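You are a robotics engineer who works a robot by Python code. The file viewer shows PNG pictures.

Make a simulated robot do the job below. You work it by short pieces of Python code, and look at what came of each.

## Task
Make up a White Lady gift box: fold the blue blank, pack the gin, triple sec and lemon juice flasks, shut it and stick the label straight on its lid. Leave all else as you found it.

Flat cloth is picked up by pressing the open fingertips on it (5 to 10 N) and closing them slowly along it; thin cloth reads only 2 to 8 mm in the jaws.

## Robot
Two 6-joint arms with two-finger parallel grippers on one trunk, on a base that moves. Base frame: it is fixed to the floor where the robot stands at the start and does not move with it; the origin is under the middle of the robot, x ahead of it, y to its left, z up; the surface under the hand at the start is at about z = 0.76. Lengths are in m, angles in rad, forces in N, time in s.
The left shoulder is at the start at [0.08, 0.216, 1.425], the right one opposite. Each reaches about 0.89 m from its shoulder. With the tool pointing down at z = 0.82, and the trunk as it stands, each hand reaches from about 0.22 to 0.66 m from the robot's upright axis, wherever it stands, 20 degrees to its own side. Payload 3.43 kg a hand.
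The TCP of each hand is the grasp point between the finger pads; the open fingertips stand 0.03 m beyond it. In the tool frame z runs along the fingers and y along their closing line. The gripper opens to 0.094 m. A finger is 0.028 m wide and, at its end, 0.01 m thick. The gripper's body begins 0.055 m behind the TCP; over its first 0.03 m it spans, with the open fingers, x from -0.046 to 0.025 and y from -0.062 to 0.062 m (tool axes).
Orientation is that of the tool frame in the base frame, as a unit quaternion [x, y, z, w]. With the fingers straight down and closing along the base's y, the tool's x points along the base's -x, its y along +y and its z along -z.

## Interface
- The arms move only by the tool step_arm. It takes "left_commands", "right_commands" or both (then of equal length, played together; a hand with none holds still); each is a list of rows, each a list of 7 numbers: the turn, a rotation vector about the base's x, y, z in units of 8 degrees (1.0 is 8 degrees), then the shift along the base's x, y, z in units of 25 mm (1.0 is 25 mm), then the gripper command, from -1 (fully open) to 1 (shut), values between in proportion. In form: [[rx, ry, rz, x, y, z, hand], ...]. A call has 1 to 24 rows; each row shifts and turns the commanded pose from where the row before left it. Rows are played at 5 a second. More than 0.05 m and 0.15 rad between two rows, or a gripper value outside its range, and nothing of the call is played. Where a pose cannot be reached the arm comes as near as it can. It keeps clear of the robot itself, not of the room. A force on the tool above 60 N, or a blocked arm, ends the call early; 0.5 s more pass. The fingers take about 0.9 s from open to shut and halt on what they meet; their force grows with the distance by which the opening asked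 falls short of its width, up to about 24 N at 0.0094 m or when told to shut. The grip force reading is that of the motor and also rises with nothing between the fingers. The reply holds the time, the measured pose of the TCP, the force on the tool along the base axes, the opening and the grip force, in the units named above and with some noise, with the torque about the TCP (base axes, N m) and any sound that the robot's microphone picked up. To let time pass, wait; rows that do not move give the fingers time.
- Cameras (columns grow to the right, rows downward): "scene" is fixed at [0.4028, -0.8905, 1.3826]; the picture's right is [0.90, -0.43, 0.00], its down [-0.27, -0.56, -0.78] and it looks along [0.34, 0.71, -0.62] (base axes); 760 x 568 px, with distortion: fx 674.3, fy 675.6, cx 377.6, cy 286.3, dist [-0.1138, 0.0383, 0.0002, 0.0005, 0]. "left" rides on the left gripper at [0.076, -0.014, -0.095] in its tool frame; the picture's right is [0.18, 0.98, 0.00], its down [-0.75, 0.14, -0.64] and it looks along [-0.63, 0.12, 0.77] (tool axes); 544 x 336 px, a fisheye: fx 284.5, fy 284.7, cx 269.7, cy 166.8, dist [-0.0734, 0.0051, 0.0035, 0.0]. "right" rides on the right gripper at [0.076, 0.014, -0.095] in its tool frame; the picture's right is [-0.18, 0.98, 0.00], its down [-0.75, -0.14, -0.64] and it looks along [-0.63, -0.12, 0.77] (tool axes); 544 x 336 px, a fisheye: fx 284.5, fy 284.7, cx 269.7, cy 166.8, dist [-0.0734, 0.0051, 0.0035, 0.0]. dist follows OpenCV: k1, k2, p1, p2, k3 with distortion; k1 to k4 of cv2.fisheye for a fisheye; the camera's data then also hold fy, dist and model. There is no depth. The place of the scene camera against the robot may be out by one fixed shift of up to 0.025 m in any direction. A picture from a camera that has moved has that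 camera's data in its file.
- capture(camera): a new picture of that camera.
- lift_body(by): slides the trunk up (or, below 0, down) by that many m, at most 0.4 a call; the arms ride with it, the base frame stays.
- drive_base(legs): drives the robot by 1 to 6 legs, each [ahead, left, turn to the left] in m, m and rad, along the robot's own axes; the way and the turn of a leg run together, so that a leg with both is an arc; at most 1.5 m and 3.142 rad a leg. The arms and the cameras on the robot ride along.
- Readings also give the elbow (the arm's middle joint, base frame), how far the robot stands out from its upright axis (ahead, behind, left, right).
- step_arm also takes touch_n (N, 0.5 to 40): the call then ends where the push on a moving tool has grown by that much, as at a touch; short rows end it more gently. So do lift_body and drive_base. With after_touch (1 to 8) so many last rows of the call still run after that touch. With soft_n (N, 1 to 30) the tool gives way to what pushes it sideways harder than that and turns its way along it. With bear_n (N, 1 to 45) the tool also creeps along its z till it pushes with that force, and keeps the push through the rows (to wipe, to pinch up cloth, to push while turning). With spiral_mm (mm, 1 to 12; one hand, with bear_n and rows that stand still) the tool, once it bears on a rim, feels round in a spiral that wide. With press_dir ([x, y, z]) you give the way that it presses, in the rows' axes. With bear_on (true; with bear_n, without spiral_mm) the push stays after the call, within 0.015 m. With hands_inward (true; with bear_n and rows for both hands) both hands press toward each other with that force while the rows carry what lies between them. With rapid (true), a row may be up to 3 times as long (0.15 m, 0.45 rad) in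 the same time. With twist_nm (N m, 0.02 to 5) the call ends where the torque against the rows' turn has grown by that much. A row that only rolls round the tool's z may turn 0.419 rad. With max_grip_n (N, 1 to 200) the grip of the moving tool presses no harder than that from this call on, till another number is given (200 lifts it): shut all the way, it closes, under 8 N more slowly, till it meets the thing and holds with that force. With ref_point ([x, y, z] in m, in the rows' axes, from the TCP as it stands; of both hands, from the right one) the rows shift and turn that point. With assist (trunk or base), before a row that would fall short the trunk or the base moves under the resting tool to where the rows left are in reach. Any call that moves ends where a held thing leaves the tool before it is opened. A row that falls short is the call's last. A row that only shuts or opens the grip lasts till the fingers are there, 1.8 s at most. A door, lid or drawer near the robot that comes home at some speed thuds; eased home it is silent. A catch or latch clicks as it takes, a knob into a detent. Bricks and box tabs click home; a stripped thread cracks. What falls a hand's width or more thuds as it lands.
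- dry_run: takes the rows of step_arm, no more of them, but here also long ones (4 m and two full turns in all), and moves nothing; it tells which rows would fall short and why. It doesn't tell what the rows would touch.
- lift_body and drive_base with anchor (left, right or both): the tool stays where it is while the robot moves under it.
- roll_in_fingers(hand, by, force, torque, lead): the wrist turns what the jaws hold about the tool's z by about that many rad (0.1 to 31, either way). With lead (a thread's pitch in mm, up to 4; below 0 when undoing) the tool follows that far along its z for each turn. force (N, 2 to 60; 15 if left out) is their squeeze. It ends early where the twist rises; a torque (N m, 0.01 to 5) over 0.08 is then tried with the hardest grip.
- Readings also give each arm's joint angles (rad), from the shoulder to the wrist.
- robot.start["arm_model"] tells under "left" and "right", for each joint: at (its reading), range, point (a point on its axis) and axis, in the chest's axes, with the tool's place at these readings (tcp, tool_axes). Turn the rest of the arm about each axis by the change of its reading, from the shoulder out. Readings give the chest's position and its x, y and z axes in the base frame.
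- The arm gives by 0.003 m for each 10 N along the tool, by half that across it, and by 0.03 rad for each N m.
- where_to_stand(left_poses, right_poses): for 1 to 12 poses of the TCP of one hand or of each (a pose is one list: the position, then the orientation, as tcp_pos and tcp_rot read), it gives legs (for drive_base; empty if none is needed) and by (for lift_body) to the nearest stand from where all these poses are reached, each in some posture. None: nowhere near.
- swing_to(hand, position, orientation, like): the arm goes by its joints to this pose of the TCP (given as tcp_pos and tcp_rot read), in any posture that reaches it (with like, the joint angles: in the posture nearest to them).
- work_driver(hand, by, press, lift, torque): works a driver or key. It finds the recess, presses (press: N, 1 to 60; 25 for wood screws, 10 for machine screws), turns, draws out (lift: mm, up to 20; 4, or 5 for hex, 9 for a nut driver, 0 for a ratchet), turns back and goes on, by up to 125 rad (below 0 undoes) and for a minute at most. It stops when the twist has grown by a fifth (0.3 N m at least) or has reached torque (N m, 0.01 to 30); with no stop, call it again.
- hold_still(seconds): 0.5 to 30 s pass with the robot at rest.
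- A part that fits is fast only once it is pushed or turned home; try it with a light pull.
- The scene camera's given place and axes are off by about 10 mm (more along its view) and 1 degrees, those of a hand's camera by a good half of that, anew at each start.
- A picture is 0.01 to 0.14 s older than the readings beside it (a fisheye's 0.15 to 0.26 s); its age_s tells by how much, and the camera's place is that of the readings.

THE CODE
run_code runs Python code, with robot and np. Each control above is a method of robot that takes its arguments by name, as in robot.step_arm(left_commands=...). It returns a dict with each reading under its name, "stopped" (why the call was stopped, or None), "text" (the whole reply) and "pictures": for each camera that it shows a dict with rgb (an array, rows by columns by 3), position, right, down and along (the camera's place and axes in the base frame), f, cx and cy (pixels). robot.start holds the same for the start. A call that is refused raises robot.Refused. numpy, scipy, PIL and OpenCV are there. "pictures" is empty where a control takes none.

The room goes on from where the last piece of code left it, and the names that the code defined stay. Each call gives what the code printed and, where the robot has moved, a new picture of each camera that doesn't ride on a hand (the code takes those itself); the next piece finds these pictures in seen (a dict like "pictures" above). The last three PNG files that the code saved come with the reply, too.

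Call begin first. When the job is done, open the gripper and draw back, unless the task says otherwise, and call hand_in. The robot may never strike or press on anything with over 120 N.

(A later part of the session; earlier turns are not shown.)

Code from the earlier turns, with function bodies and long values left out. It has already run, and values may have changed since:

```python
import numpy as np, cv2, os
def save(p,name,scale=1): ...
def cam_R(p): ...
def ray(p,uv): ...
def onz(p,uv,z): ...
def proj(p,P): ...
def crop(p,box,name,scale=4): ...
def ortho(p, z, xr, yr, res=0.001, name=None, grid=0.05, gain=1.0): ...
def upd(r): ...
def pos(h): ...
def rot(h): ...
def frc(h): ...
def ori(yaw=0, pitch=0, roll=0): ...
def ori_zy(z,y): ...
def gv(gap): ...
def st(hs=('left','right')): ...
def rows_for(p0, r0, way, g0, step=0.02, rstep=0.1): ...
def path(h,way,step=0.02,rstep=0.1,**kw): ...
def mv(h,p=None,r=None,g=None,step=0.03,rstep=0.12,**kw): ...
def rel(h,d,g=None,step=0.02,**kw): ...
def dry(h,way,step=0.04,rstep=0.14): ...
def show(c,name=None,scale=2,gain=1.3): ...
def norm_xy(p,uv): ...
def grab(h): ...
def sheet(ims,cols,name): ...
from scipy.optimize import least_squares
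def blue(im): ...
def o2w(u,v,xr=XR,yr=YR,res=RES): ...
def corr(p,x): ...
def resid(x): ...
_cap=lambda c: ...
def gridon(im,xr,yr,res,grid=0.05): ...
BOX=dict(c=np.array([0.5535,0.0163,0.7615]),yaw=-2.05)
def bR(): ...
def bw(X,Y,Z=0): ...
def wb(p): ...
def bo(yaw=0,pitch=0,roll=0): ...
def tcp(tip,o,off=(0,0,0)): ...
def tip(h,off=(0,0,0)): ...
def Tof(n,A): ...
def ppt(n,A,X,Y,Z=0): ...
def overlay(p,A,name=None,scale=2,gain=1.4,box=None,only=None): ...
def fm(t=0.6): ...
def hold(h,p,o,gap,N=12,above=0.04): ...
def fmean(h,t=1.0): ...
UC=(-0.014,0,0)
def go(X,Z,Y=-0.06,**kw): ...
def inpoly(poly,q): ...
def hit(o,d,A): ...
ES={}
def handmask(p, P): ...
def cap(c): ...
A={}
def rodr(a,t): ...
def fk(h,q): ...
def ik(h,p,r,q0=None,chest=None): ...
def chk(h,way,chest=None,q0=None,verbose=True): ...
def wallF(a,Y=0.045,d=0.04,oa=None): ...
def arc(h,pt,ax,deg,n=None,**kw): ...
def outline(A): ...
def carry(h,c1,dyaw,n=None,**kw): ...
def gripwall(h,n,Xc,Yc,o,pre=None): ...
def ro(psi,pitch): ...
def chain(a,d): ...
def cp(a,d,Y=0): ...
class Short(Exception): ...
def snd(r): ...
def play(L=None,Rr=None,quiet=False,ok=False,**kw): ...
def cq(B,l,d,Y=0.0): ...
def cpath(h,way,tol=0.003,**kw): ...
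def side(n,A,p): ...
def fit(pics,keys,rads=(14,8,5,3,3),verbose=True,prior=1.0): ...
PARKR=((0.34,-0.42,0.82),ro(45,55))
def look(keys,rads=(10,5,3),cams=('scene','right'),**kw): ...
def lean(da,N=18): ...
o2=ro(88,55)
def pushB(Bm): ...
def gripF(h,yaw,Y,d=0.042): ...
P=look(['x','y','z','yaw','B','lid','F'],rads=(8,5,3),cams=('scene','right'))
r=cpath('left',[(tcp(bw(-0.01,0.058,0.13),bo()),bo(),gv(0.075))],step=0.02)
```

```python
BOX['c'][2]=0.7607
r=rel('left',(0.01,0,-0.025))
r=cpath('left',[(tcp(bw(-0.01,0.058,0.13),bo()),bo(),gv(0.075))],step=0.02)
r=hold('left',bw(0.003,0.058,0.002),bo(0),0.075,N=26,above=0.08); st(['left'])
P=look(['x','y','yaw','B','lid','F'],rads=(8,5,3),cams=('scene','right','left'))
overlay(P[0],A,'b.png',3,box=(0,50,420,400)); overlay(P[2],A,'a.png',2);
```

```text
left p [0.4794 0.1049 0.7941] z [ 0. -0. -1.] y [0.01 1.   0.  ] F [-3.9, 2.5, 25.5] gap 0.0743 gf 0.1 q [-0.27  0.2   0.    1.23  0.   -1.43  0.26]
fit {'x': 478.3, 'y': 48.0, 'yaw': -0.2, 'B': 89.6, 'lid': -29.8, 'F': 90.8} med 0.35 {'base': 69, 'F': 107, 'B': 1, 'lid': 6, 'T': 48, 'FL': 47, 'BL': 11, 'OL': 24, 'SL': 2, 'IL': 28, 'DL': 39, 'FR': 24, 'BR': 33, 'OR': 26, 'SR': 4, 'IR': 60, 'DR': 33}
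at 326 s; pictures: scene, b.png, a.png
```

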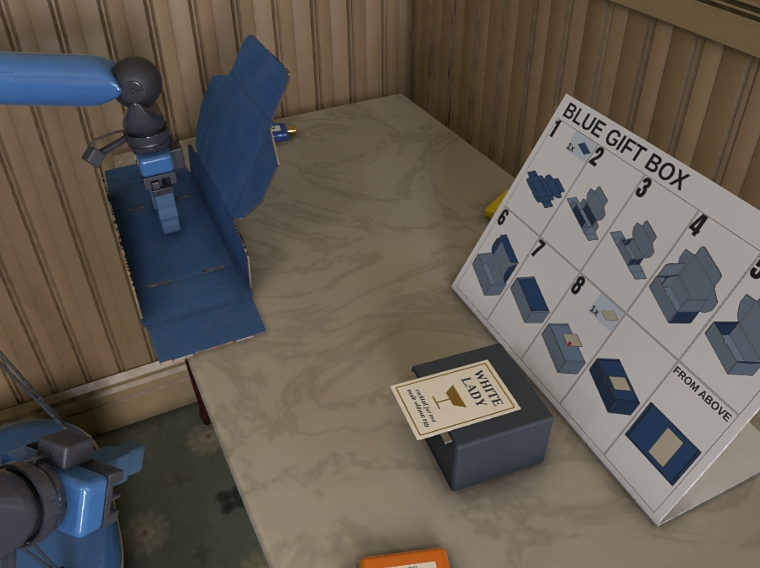

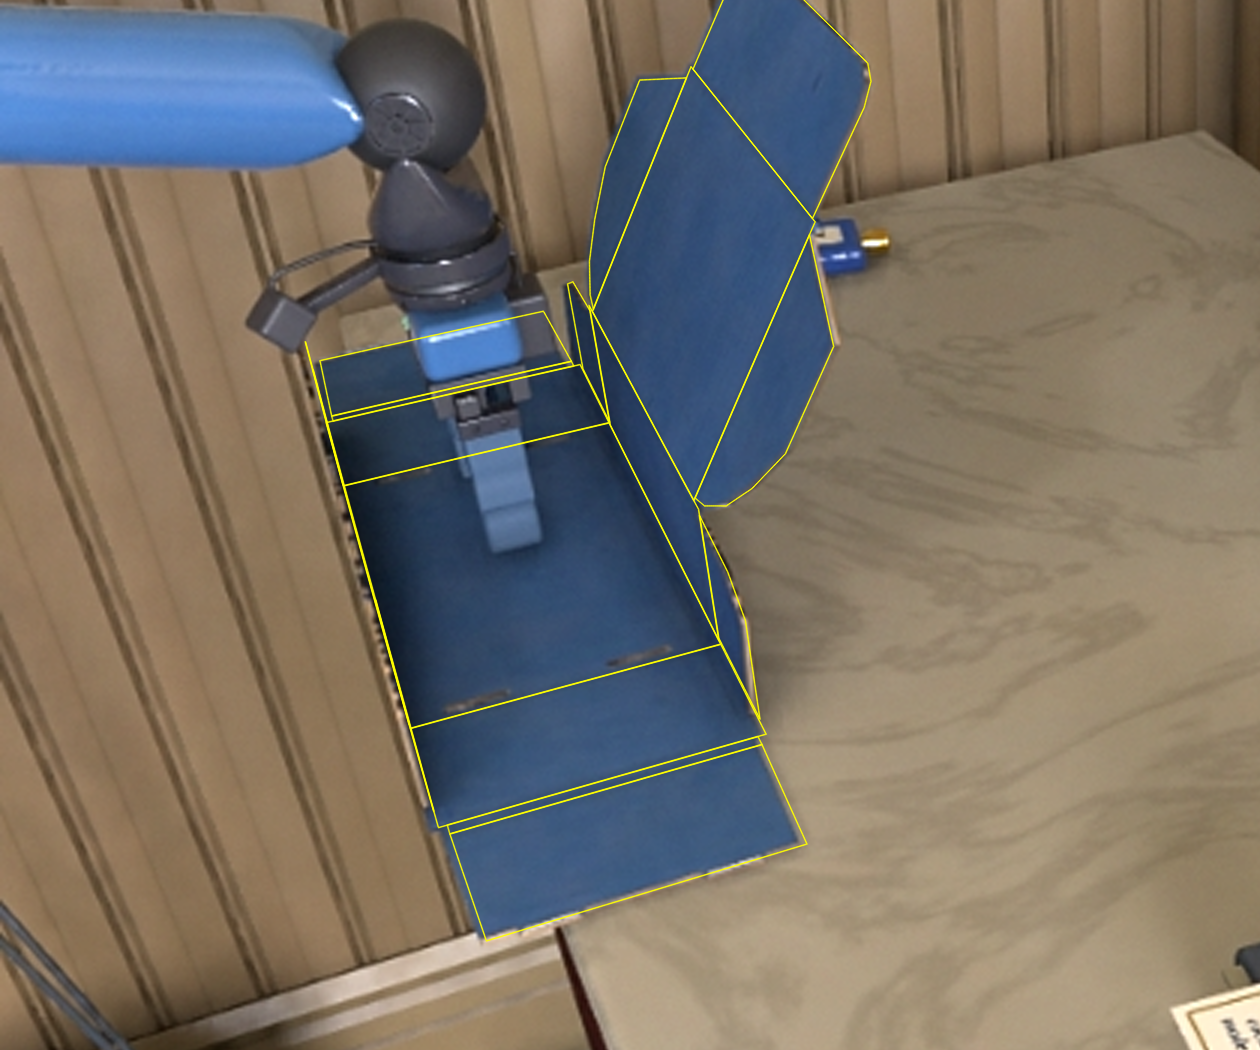

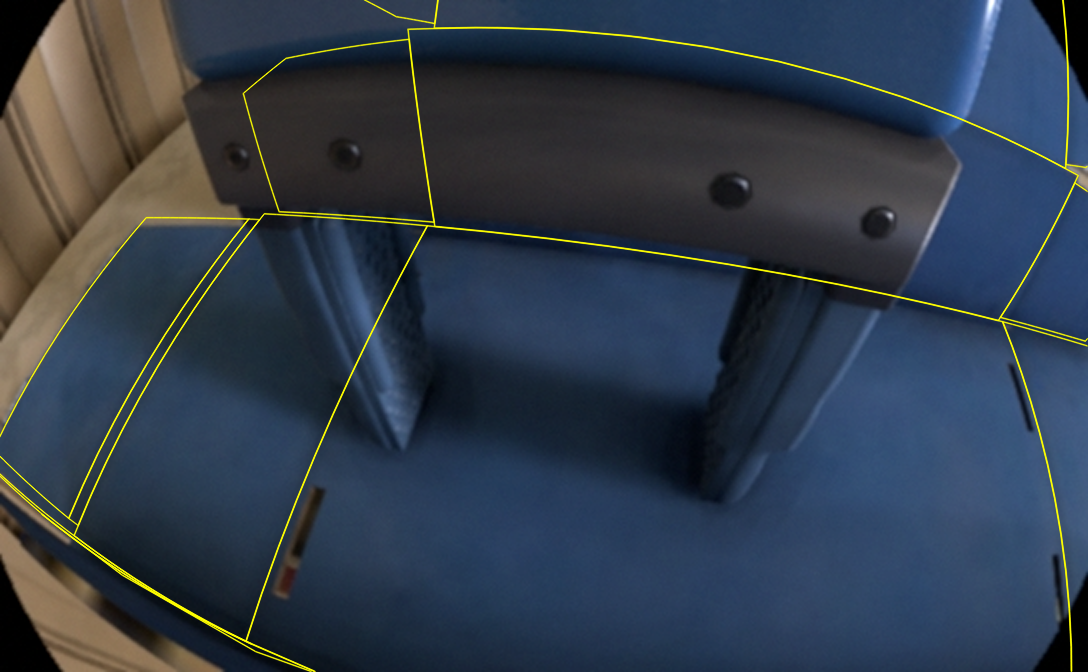

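```python
# drop hinge edges from the edge samples of walls/base (they are rounded)
def keep(n,f):
    m=f(ES[n][0]); ES[n]=(ES[n][0][m],ES[n][1][m])
keep('base',lambda q: np.arange(len(q))<1)
keep('F',lambda q: abs(q[:,0]+0.077)>1e-4); keep('B',lambda q: abs(q[:,0]-0.077)>1e-4)
fit([P[0],P[2]],['x','y','yaw'],rads=(5,3,3)); fit(P,['B','lid','F'],rads=(5,3,3))
def ear_tip(s,fb,phi,rad=0.052,z=0.045):
    # fb=+1 back, -1 front. returns centre of the tip's upper edge (UC point)
    hx,hy=fb*0.077,s*0.1175
    d=np.array([-fb*np.sin(np.radians(phi)),s*np.cos(np.radians(phi))]); n=np.array([fb*np.cos(np.radians(phi)),s*np.sin(np.radians(phi))])
    c=np.array([hx,hy])+d*rad+n*0.0035
    c[0]+=fb*0.009*np.clip((100-phi)/20,-1,1)
    return bw(c[0],c[1],z)
def eo(s,pitch=45): return bR()*ro(-s*90,pitch)
o3=eo(-1)
for fb in(-1,1): chk('right',[(tcp(ear_tip(-1,fb,ph),o3,UC),o3) for ph in (-12,45,90,120)])
```

```text
fit {'x': 478.3, 'y': 47.9, 'yaw': -0.1} med 0.37 {'base': 1, 'F': 49, 'B': 1, 'lid': 3, 'T': 43, 'FL': 25, 'BL': 10, 'OL': 11, 'SL': 1, 'IL': 22, 'DL': 27, 'FR': 37, 'BR': 19, 'OR': 13, 'SR': 2, 'IR': 39, 'DR': 27}
fit {'B': 89.7, 'lid': -29.9, 'F': 90.9} med 0.4 {'base': 2, 'F': 41, 'B': 1, 'lid': 6, 'T': 48, 'FL': 49, 'BL': 11, 'OL': 24, 'SL': 2, 'IL': 29, 'DL': 39, 'FR': 23, 'BR': 34, 'OR': 27, 'SR': 4, 'IR': 60, 'DR': 33}
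[ 0.378 -0.151  0.818] q [ 0.26 -0.08  1.45  0.75 -1.61 -1.9 ] err 0.000 elbow [ 0.08 -0.22  1.06] wrist [ 0.38 -0.3   0.96]
[ 0.426 -0.141  0.818] q [ 0.2   0.04  1.31  0.77 -1.55 -1.86] err 0.000 elbow [ 0.13 -0.23  1.07] wrist [ 0.43 -0.29  0.96]
[ 0.448 -0.105  0.818] q [ 0.09  0.09  1.25  0.79 -1.47 -1.79] err 0.000 elbow [ 0.15 -0.22  1.07] wrist [ 0.45 -0.25  0.96]
[ 0.457 -0.078  0.818] q [ 0.02  0.11  1.22  0.8  -1.42 -1.75] err 0.000 elbow [ 0.16 -0.22  1.07] wrist [ 0.46 -0.22  0.96]
[ 0.578 -0.152  0.818] q [ 0.16  0.75  0.23  0.84 -1.22 -2.15] err 0.035 elbow [ 0.35 -0.26  1.19] wrist [ 0.59 -0.3   0.98]
[ 0.53  -0.141  0.818] q [ 0.15  0.39  0.83  0.78 -1.43 -1.92] err 0.000 elbow [ 0.25 -0.24  1.11] wrist [ 0.53 -0.29  0.96]
[ 0.507 -0.105  0.818] q [ 0.08  0.29  0.99  0.79 -1.42 -1.83] err 0.000 elbow [ 0.21 -0.23  1.09] wrist [ 0.51 -0.25  0.96]
[ 0.499 -0.079  0.818] q [ 0.02  0.25  1.04  0.8  -1.39 -1.78] err 0.000 elbow [ 0.2  -0.22  1.09] wrist [ 0.5  -0.22  0.96]
at 326 s; pictures: none, as the robot has not moved
```

```python
fit(P,['x','y','yaw','B','lid','F'],rads=(5,3,3))
def sweep_ear(h,s,fb,o,phi0,phi1,approach=True):
    nm=('F' if fb<0 else 'B')+('L' if s>0 else 'R')
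    phs=list(np.linspace(phi0,phi1,max(2,int(abs(phi1-phi0)/10)+1)))
    r=cpath(h,[(tcp(ear_tip(s,fb,ph),o,UC),o) for ph in phs],step=0.008); print('F',fmean(h,0.5))
    A[nm]=phi1
    return nm
r=cpath('right',[((0.375,-0.30,0.83),ro(70,48)),(tcp(ear_tip(-1,-1,-20,rad=0.10),o3,UC),o3),(tcp(ear_tip(-1,-1,-20),o3,UC),o3)],step=0.02)
nm=sweep_ear('right',-1,-1,o3,-10,118)
P=[cap(c) for c in('scene','right','left')]
overlay(P[0],A,'b.png',4,box=(70,130,330,380)); overlay(P[1],A,'a.png',2)
r=cpath('right',[(tcp(ear_tip(-1,-1,ph),o3,UC),o3) for ph in (100,85,70)]+[(tcp(bw(-0.04,-0.22,0.07),o3,UC),o3)],step=0.01)
A['FR']=86; P=[cap(c) for c in('scene','right','left')]
overlay(P[1],A,'c.png',2);
```

```text
fit {'x': 477.4, 'y': 48.1, 'yaw': -0.3, 'B': 88.9, 'lid': -29.0, 'F': 92.4} med 0.46 {'base': 2, 'F': 32, 'B': 1, 'lid': 6, 'T': 48, 'FL': 41, 'BL': 11, 'OL': 24, 'IL': 25, 'DL': 39, 'FR': 17, 'BR': 33, 'OR': 26, 'SR': 4, 'IR': 61, 'DR': 33, 'SL': 1}
F [-0.5 -0.3  0. ]
at 340 s; pictures: scene, b.png, a.png, c.png
```

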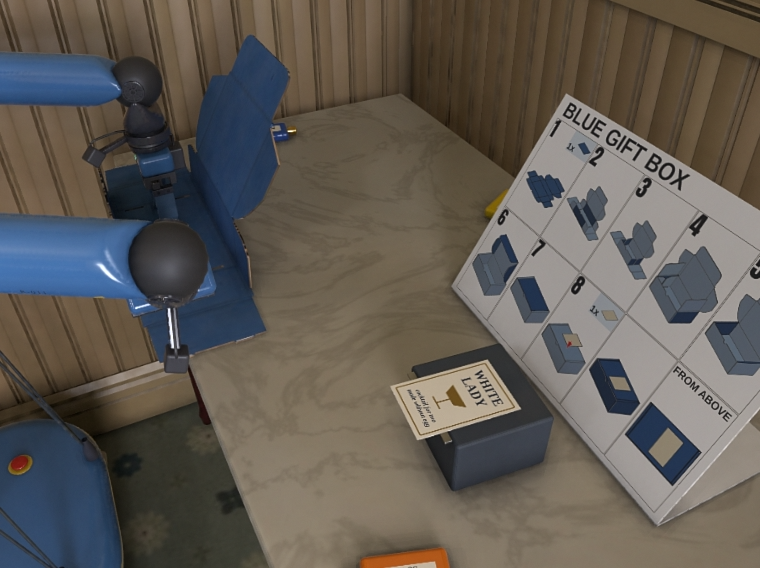

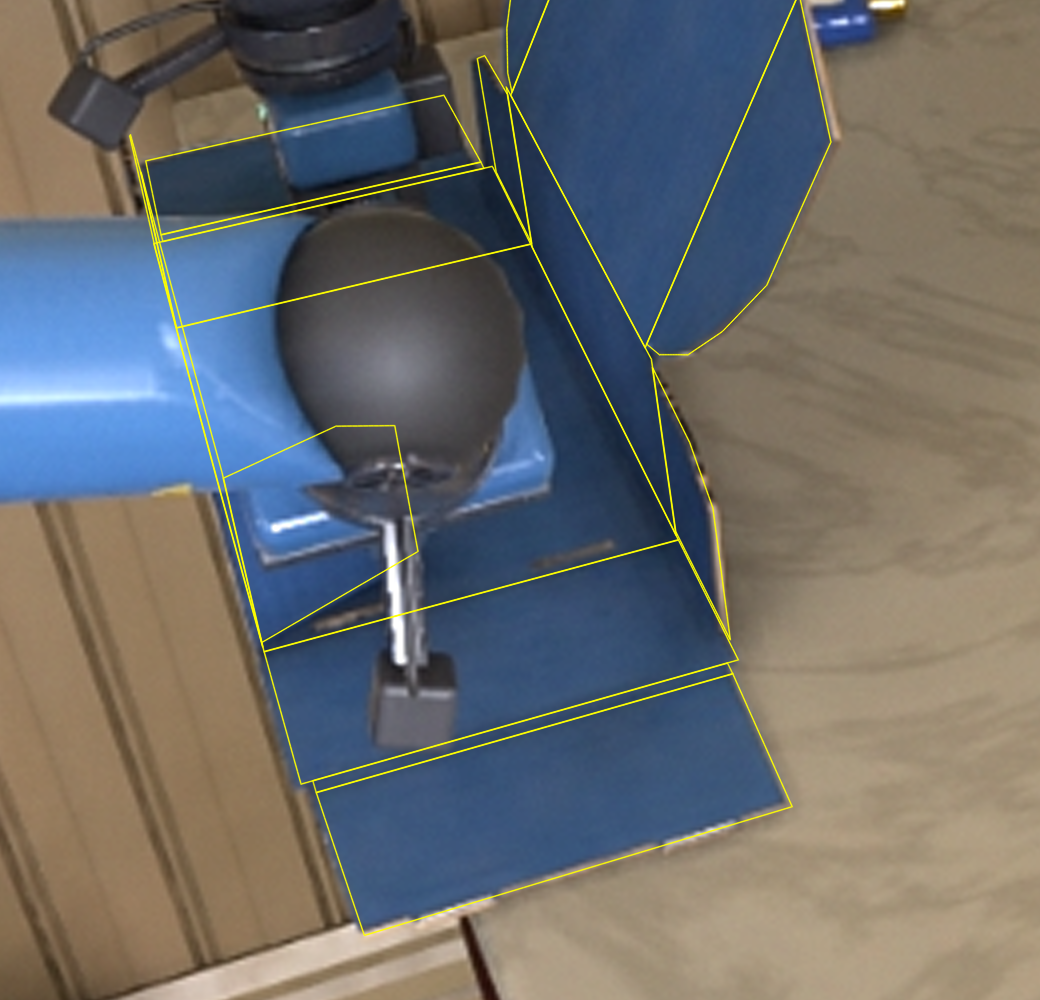

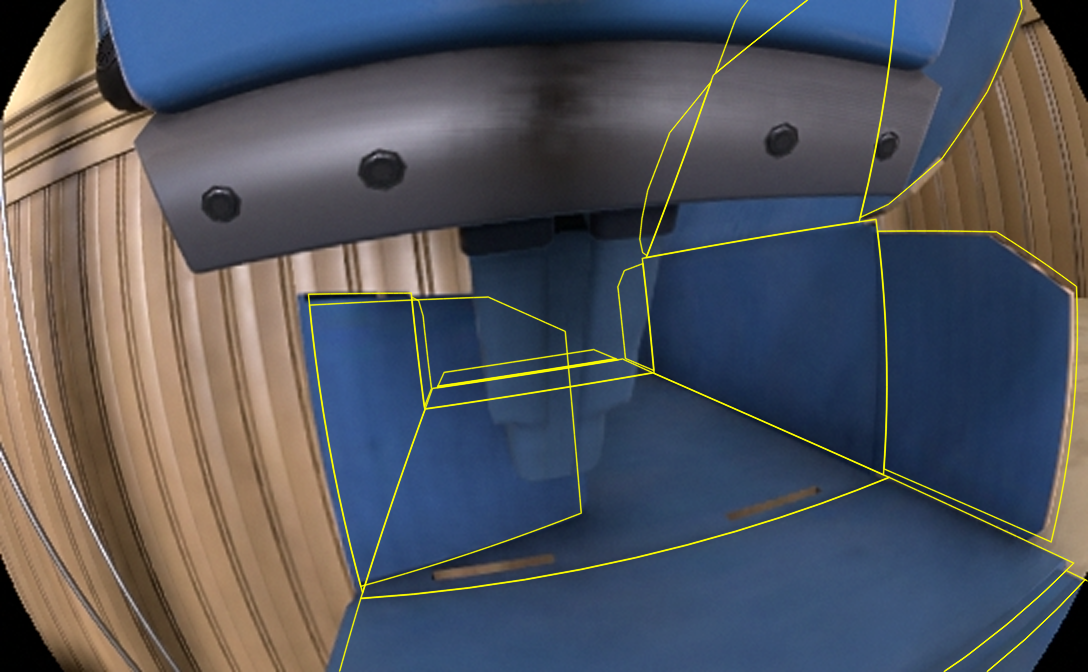

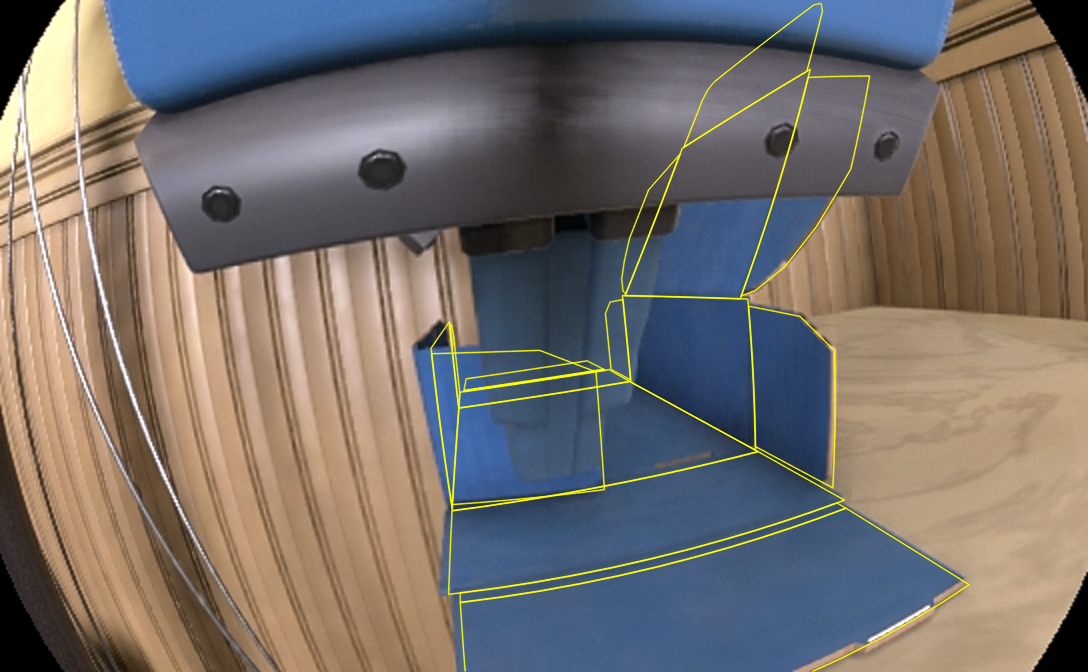

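```python
BOX['c'][0]=0.4757
o4=bR()*ro(74,45)
r=cpath('right',[(tcp(bw(0.03,-0.25,0.06),o4,UC),o4),(tcp(bw(0.105,-0.215,0.047),o4,UC),o4),(tcp(bw(0.105,-0.168,0.045),o4,UC),o4)],step=0.015)
pr=cap('right'); overlay(pr,A,'a.png',2)
way=[(tcp(ear_tip(-1,1,ph),o,UC),o) for ph,o in [(0,o4),(15,o4),(30,bR()*ro(80,45)),(45,bR()*ro(86,45)),(55,o3)]]
r=cpath('right',way,step=0.008)
nm=sweep_ear('right',-1,1,o3,55,118)
r=cpath('right',[(tcp(ear_tip(-1,1,ph),o3,UC),o3) for ph in (100,85,70)]+[(tcp(bw(0.02,-0.22,0.07),o3,UC),o3)],step=0.01)
A['BR']=86
VIEWR=(bw(0.0,-0.125,0.175),bo(90,0,0))
r=cpath('right',[(bw(0.0,-0.2,0.15),bR()*ro(90,20),-1),VIEWR],step=0.02)
P=[cap(c) for c in('scene','right','left')]
overlay(P[1],A,'b.png',3,box=(100,0,480,230));
```

```text
F [-0.4 -0.2 -0.7]
at 355 s; pictures: scene, a.png, b.png
```

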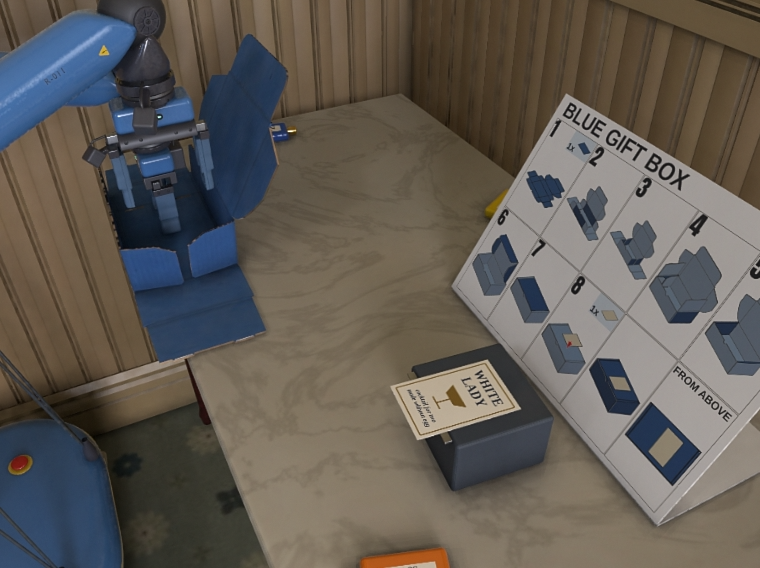

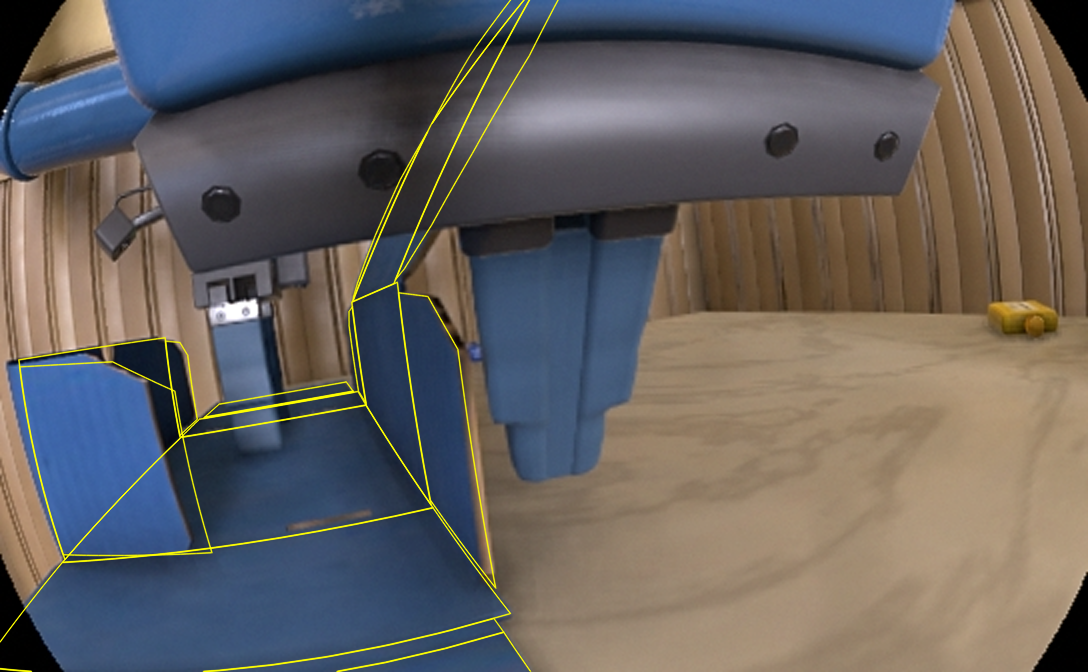

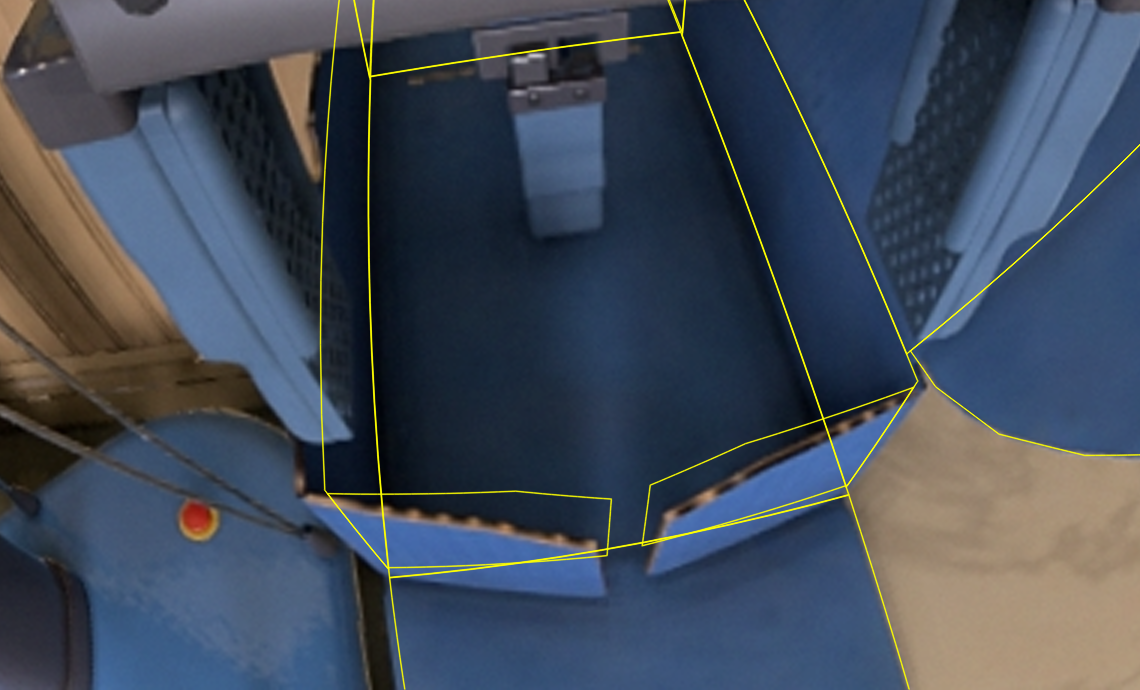

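```python
def unflip(pts,box,scale,p):
    pts=np.array(pts,float)
    if p['model']=='fisheye': return np.c_[box[2]-pts[:,0]/scale-0.5,box[3]-pts[:,1]/scale-0.5]
    return np.c_[box[0]+pts[:,0]/scale-0.5,box[1]+pts[:,1]/scale-0.5]
def pfit(items,keys):
    def put(v):
        for k,a in zip(keys,v):
            if k in('x','y','z'): BOX['c']['xyz'.index(k)]=a/1000
            elif k=='yaw': BOX['yaw']=a
            else: A[k]=a
    v0=np.array([BOX['c']['xyz'.index(k)]*1000 if k in('x','y','z') else BOX['yaw'] if k=='yaw' else A.get(k,0) for k in keys],float)
    def f(v):
        put(v); return np.concatenate([proj(p,ppt(n,A,X,Y))[0]-uv for p,n,X,Y,uv in items]+[(v-v0)*0.02])
    s=least_squares(lambda v:f(v-1000),v0+1000,diff_step=1e-6); put(s.x-1000); print('pfit',dict(zip(keys,np.round(s.x-1000,1))),'res',np.round(s.fun[:2*len(items)],1))
uv=unflip([(300,492),(597,543),(605,595),(922,386),(665,516),(650,573)],(100,0,480,230),3,P[1])
pfit([(P[1],n,X,Y,q) for (n,X,Y),q in zip([('FR',-.150,-.1175),('FR',-.135,-.189),('FR',-.079,-.189),('BR',.151,-.1175),('BR',.136,-.189),('BR',.079,-.189)],uv)],['F','B','FR','BR'])
def push_ear(h,s,fb,phi1,o):
    r=cpath(h,[(tcp(ear_tip(s,fb,55),o,UC),o)],step=0.015)
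    sweep_ear(h,s,fb,o,55,phi1)
    r=cpath(h,[(tcp(ear_tip(s,fb,ph),o,UC),o) for ph in (115,100,85,70)]+[(tcp(bw(fb*0.02,s*0.185,0.05),o,UC),o)],step=0.01)
r=cpath('right',[(bw(0.0,-0.22,0.14),bR()*ro(90,25),1.0),(tcp(bw(-0.02,-0.2,0.055),o3,UC),o3)],step=0.02)
push_ear('right',-1,-1,131,o3); push_ear('right',-1,1,129,o3)
r=cpath('right',[(bw(0.0,-0.22,0.14),bR()*ro(90,25),-1),VIEWR],step=0.02)
A['FR']=A['BR']=88
P=[cap(c) for c in('scene','right','left')]
overlay(P[1],A,'b.png',3,box=(100,0,480,230));
```

```text
pfit {'F': np.float64(87.5), 'B': np.float64(87.9), 'FR': np.float64(74.8), 'BR': np.float64(78.3)} res [-1.6 -1.2  1.5 -0.8 -0.7  1.1  1.3 -0.1 -0.9  0.3 -1.   0.7]
F [ 1.7 -1.   1.4]
F [-0.6 -1.6  0. ]
at 377 s; pictures: scene, b.png
```

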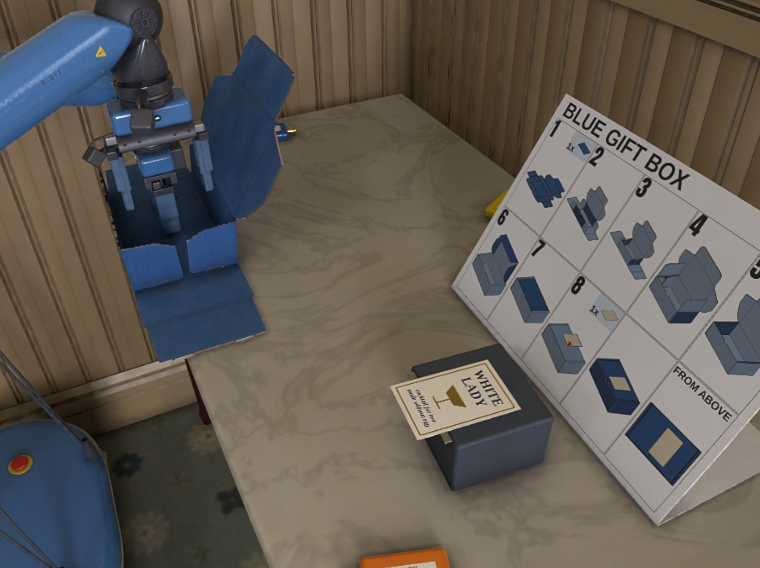

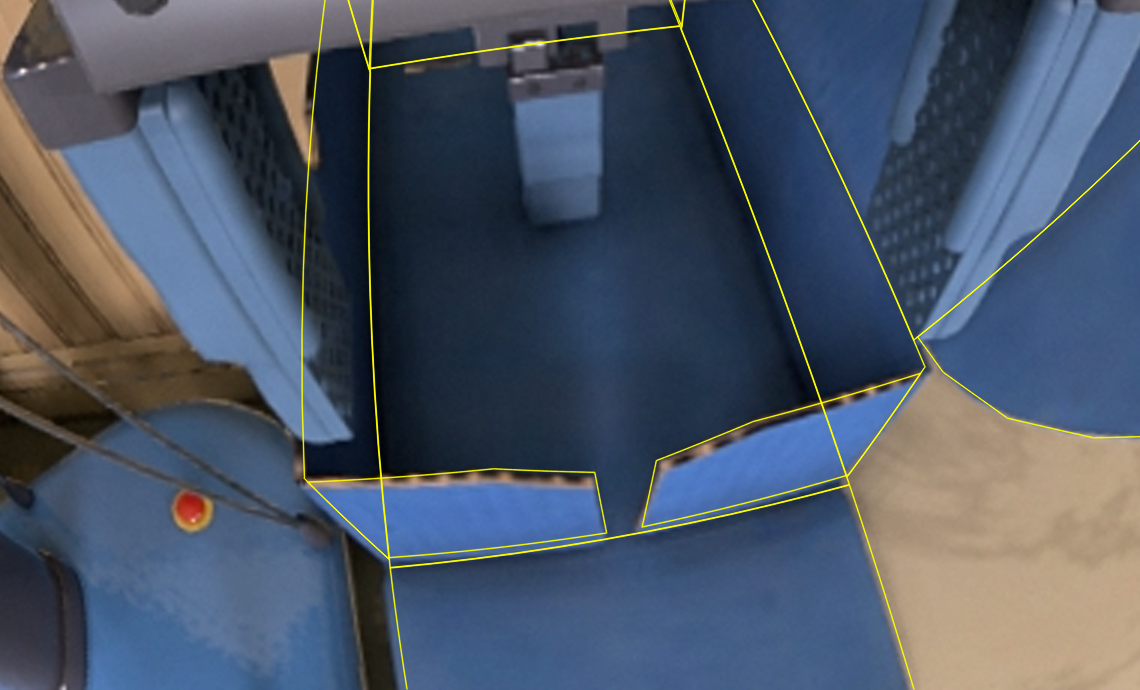

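```python
A.update(FR=86,BR=86,F=87,B=87.3)
def sp(s,a,sig,d,X,off=-0.0035):
    n='L' if s>0 else 'R'
    return ppt('I'+n,{'O'+n:a,'S'+n:sig/2,'I'+n:sig/2},X,s*(0.2045+d),off)
s=-1; o1=bR()*ro(45,58); o5=bR()*ro(62,56)
r=cpath('right',[(bw(-0.03,-0.26,0.16),bR()*ro(70,25),1.0),(tcp(bw(-0.10,-0.315,0.04),o1,UC),o1)],step=0.02)
r=cpath('right',[(tcp(bw(-0.10,-0.305,-0.024),o1,UC),o1)],step=0.012)
r=cpath('right',[(tcp(bw(-0.060,-0.262,-0.024),o1,UC),o1)],step=0.008,touch_n=3)
way=[(tcp(bw(-0.060,-0.262,0.02),o1,UC),o1),(tcp(sp(s,14,12,0.055,-0.052),o1,UC),o1),(tcp(sp(s,25,22,0.055,-0.044),o5,UC),o5),(tcp(sp(s,40,28,0.055,-0.04),o5,UC),o5)]
r=cpath('right',way,step=0.008); print(fmean('right',0.5))
A.update(OR=40,SR=14,IR=14)
P=[cap(c) for c in('scene','right')]
overlay(P[0],A,'b.png',4,box=(70,130,330,380)); overlay(P[1],A,'a.png',2);
```

```text
[-0.6 -0.8 -0.8]
at 390 s; pictures: scene, b.png, a.png
```

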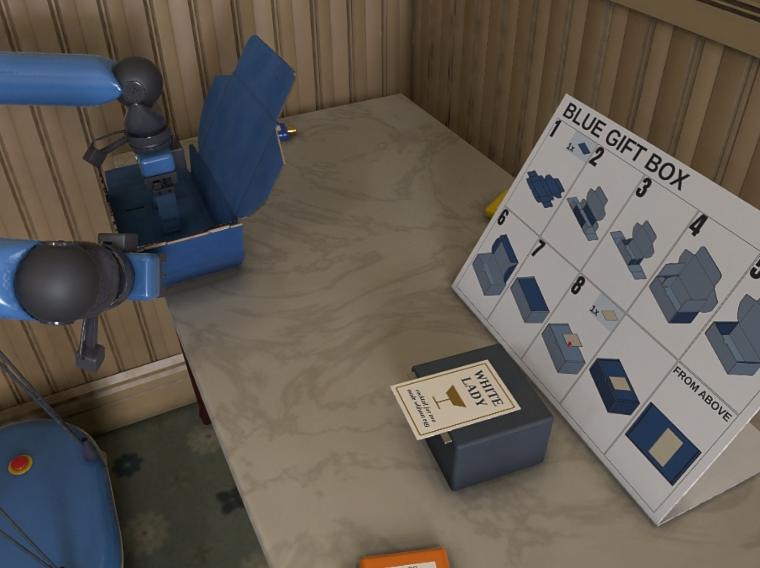

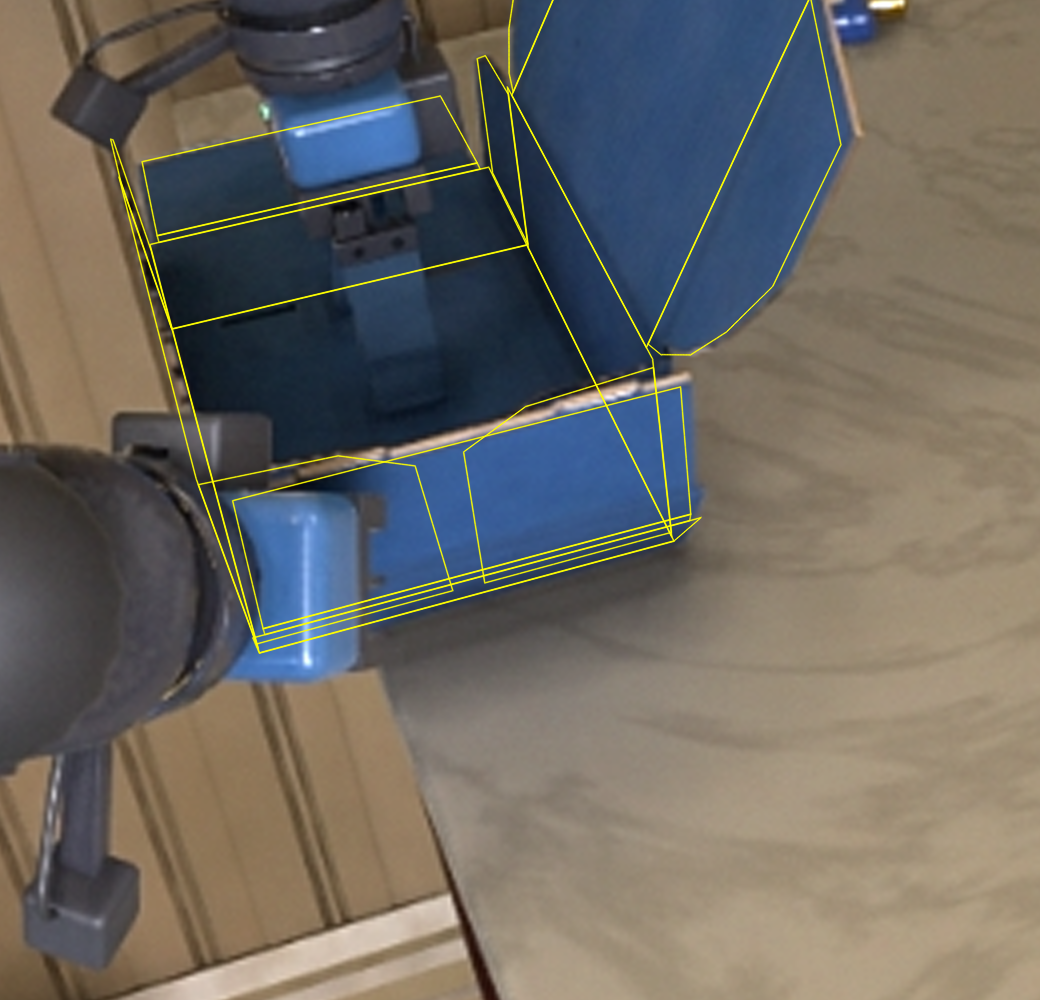

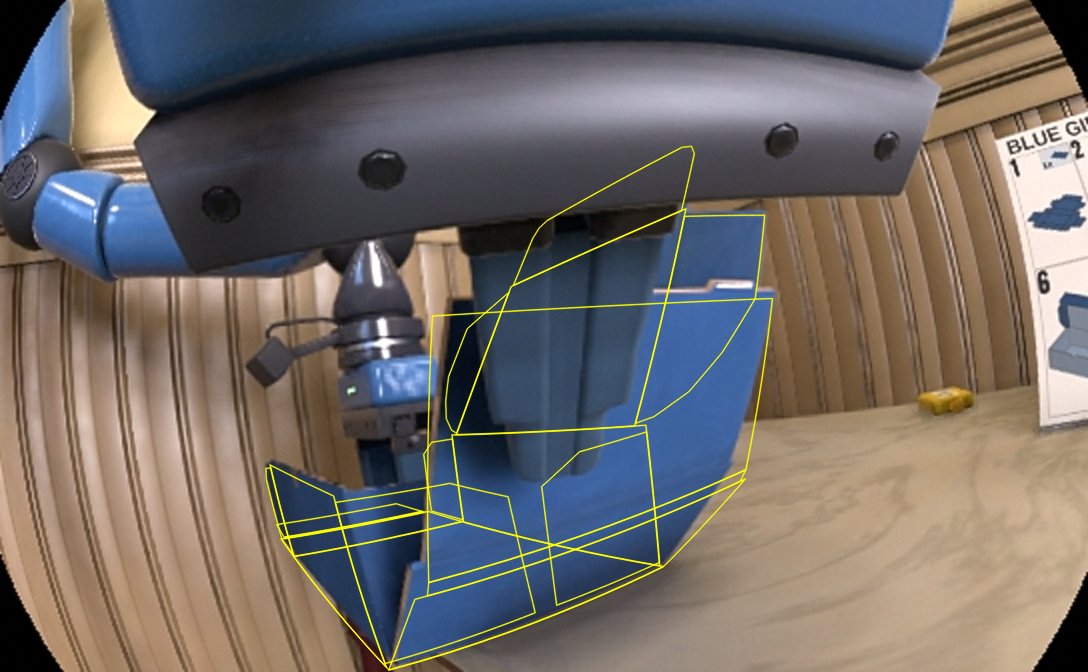

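```python
fit(P,['B','lid','OR','IR'],rads=(8,5,3))
way=[(tcp(sp(s,a,sg,0.055,-0.035),o5,UC),o5) for a,sg in [(55,24),(70,24),(82,26),(90,30),(90,45)]]
r=cpath('right',way,step=0.008); print(fmean('right',0.5))
A.update(OR=90,SR=22,IR=22)
P=[cap(c) for c in('scene','right')]
overlay(P[0],A,'b.png',4,box=(70,130,330,380)); overlay(P[1],A,'a.png',2);
```

```text
fit {'B': 84.1, 'lid': -24.9, 'OR': 47.4, 'IR': -1.3} med 0.94 {'F': 44, 'B': 1, 'lid': 3, 'T': 43, 'BL': 9, 'IL': 9, 'DL': 27, 'OR': 54, 'IR': 22, 'DR': 32, 'FL': 23, 'OL': 11, 'FR': 1, 'SR': 1}
[ 0.4 -4.9  1. ]
at 395 s; pictures: scene, b.png, a.png
```

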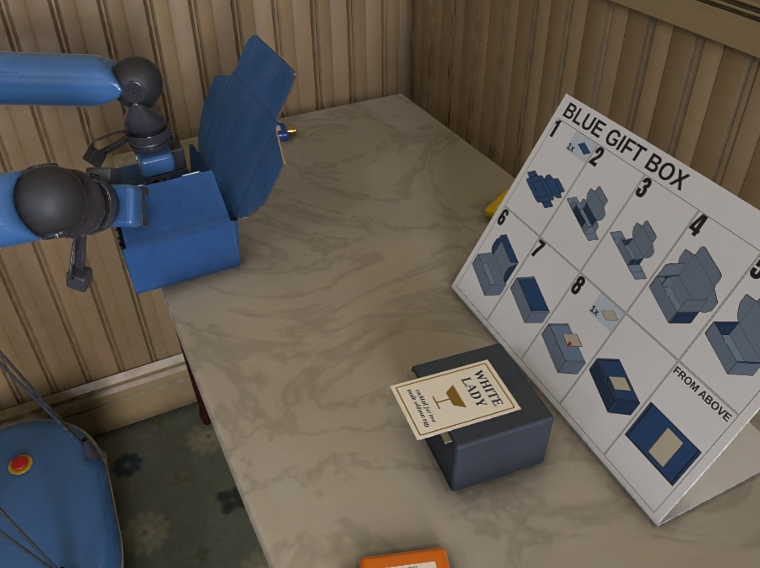

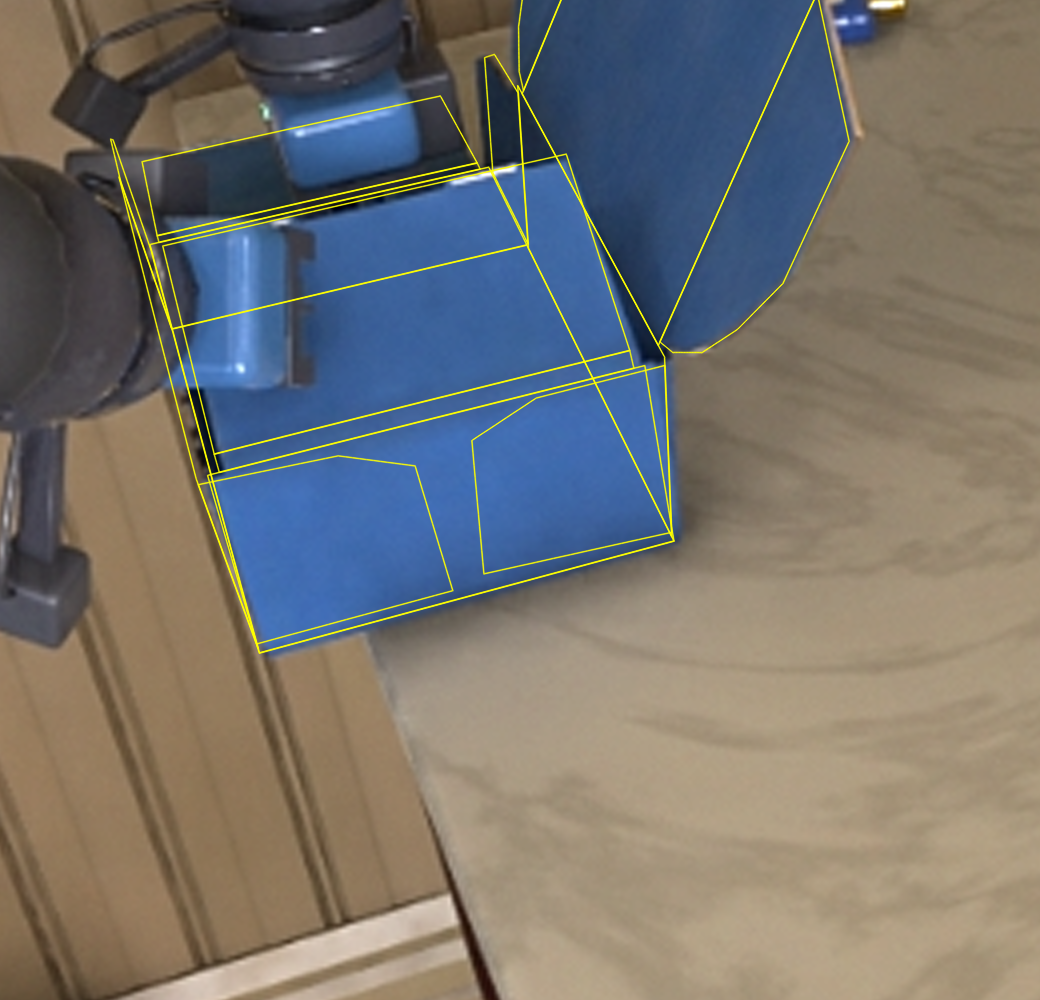

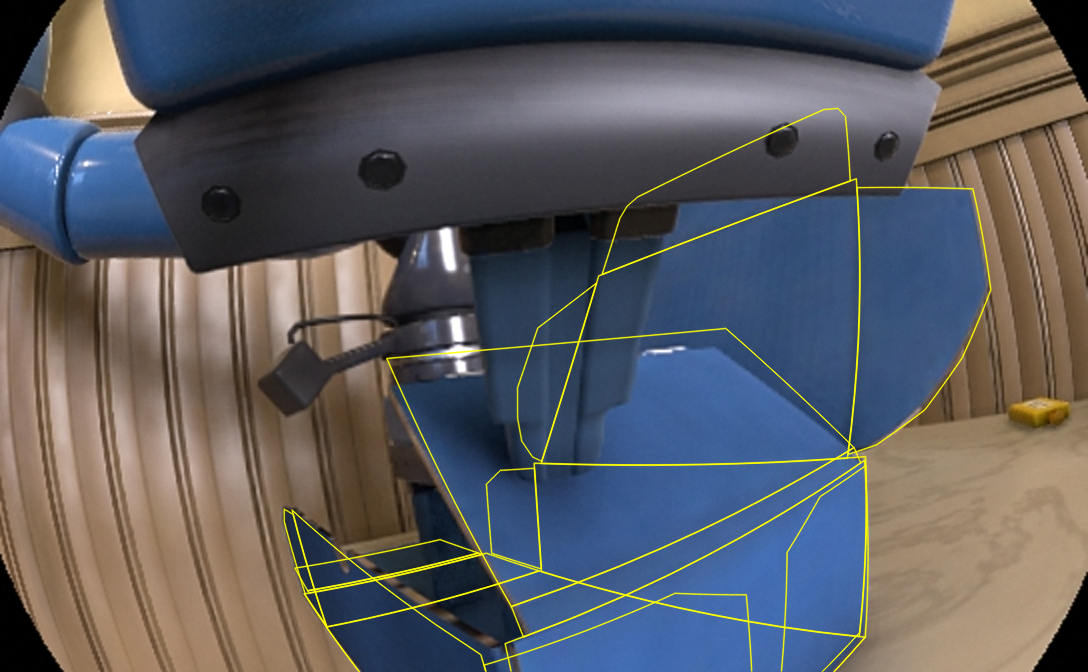

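```python
way=[(tcp(sp(s,a,sg,0.055,-0.035),o5,UC),o5) for a,sg in [(85,25),(70,15),(55,10),(40,0)]]
r=cpath('right',way,step=0.012)
r=cpath('right',[((0.38,-0.33,0.87),ro(55,50))],step=0.02)
A.update(OR=58,SR=5,IR=5,B=87,lid=-30)
P=look(['x','y','yaw','B','lid','F','OR','IR'],rads=(14,8,5,3),cams=('scene','right','left'))
overlay(P[0],A,'b.png',4,box=(70,130,330,380)); overlay(P[1],A,'a.png',2);
```

```text
fit {'x': 476.6, 'y': 47.3, 'yaw': 0.3, 'B': 84.0, 'lid': -24.5, 'F': 88.2, 'OR': 58.1, 'IR': 16.7} med 0.27 {'base': 2, 'F': 75, 'B': 5, 'lid': 5, 'T': 46, 'FL': 29, 'BL': 9, 'SL': 2, 'IL': 34, 'DL': 34, 'FR': 10, 'BR': 5, 'OR': 60, 'SR': 1, 'IR': 12, 'DR': 27, 'OL': 12}
at 400 s; pictures: scene, b.png, a.png
```

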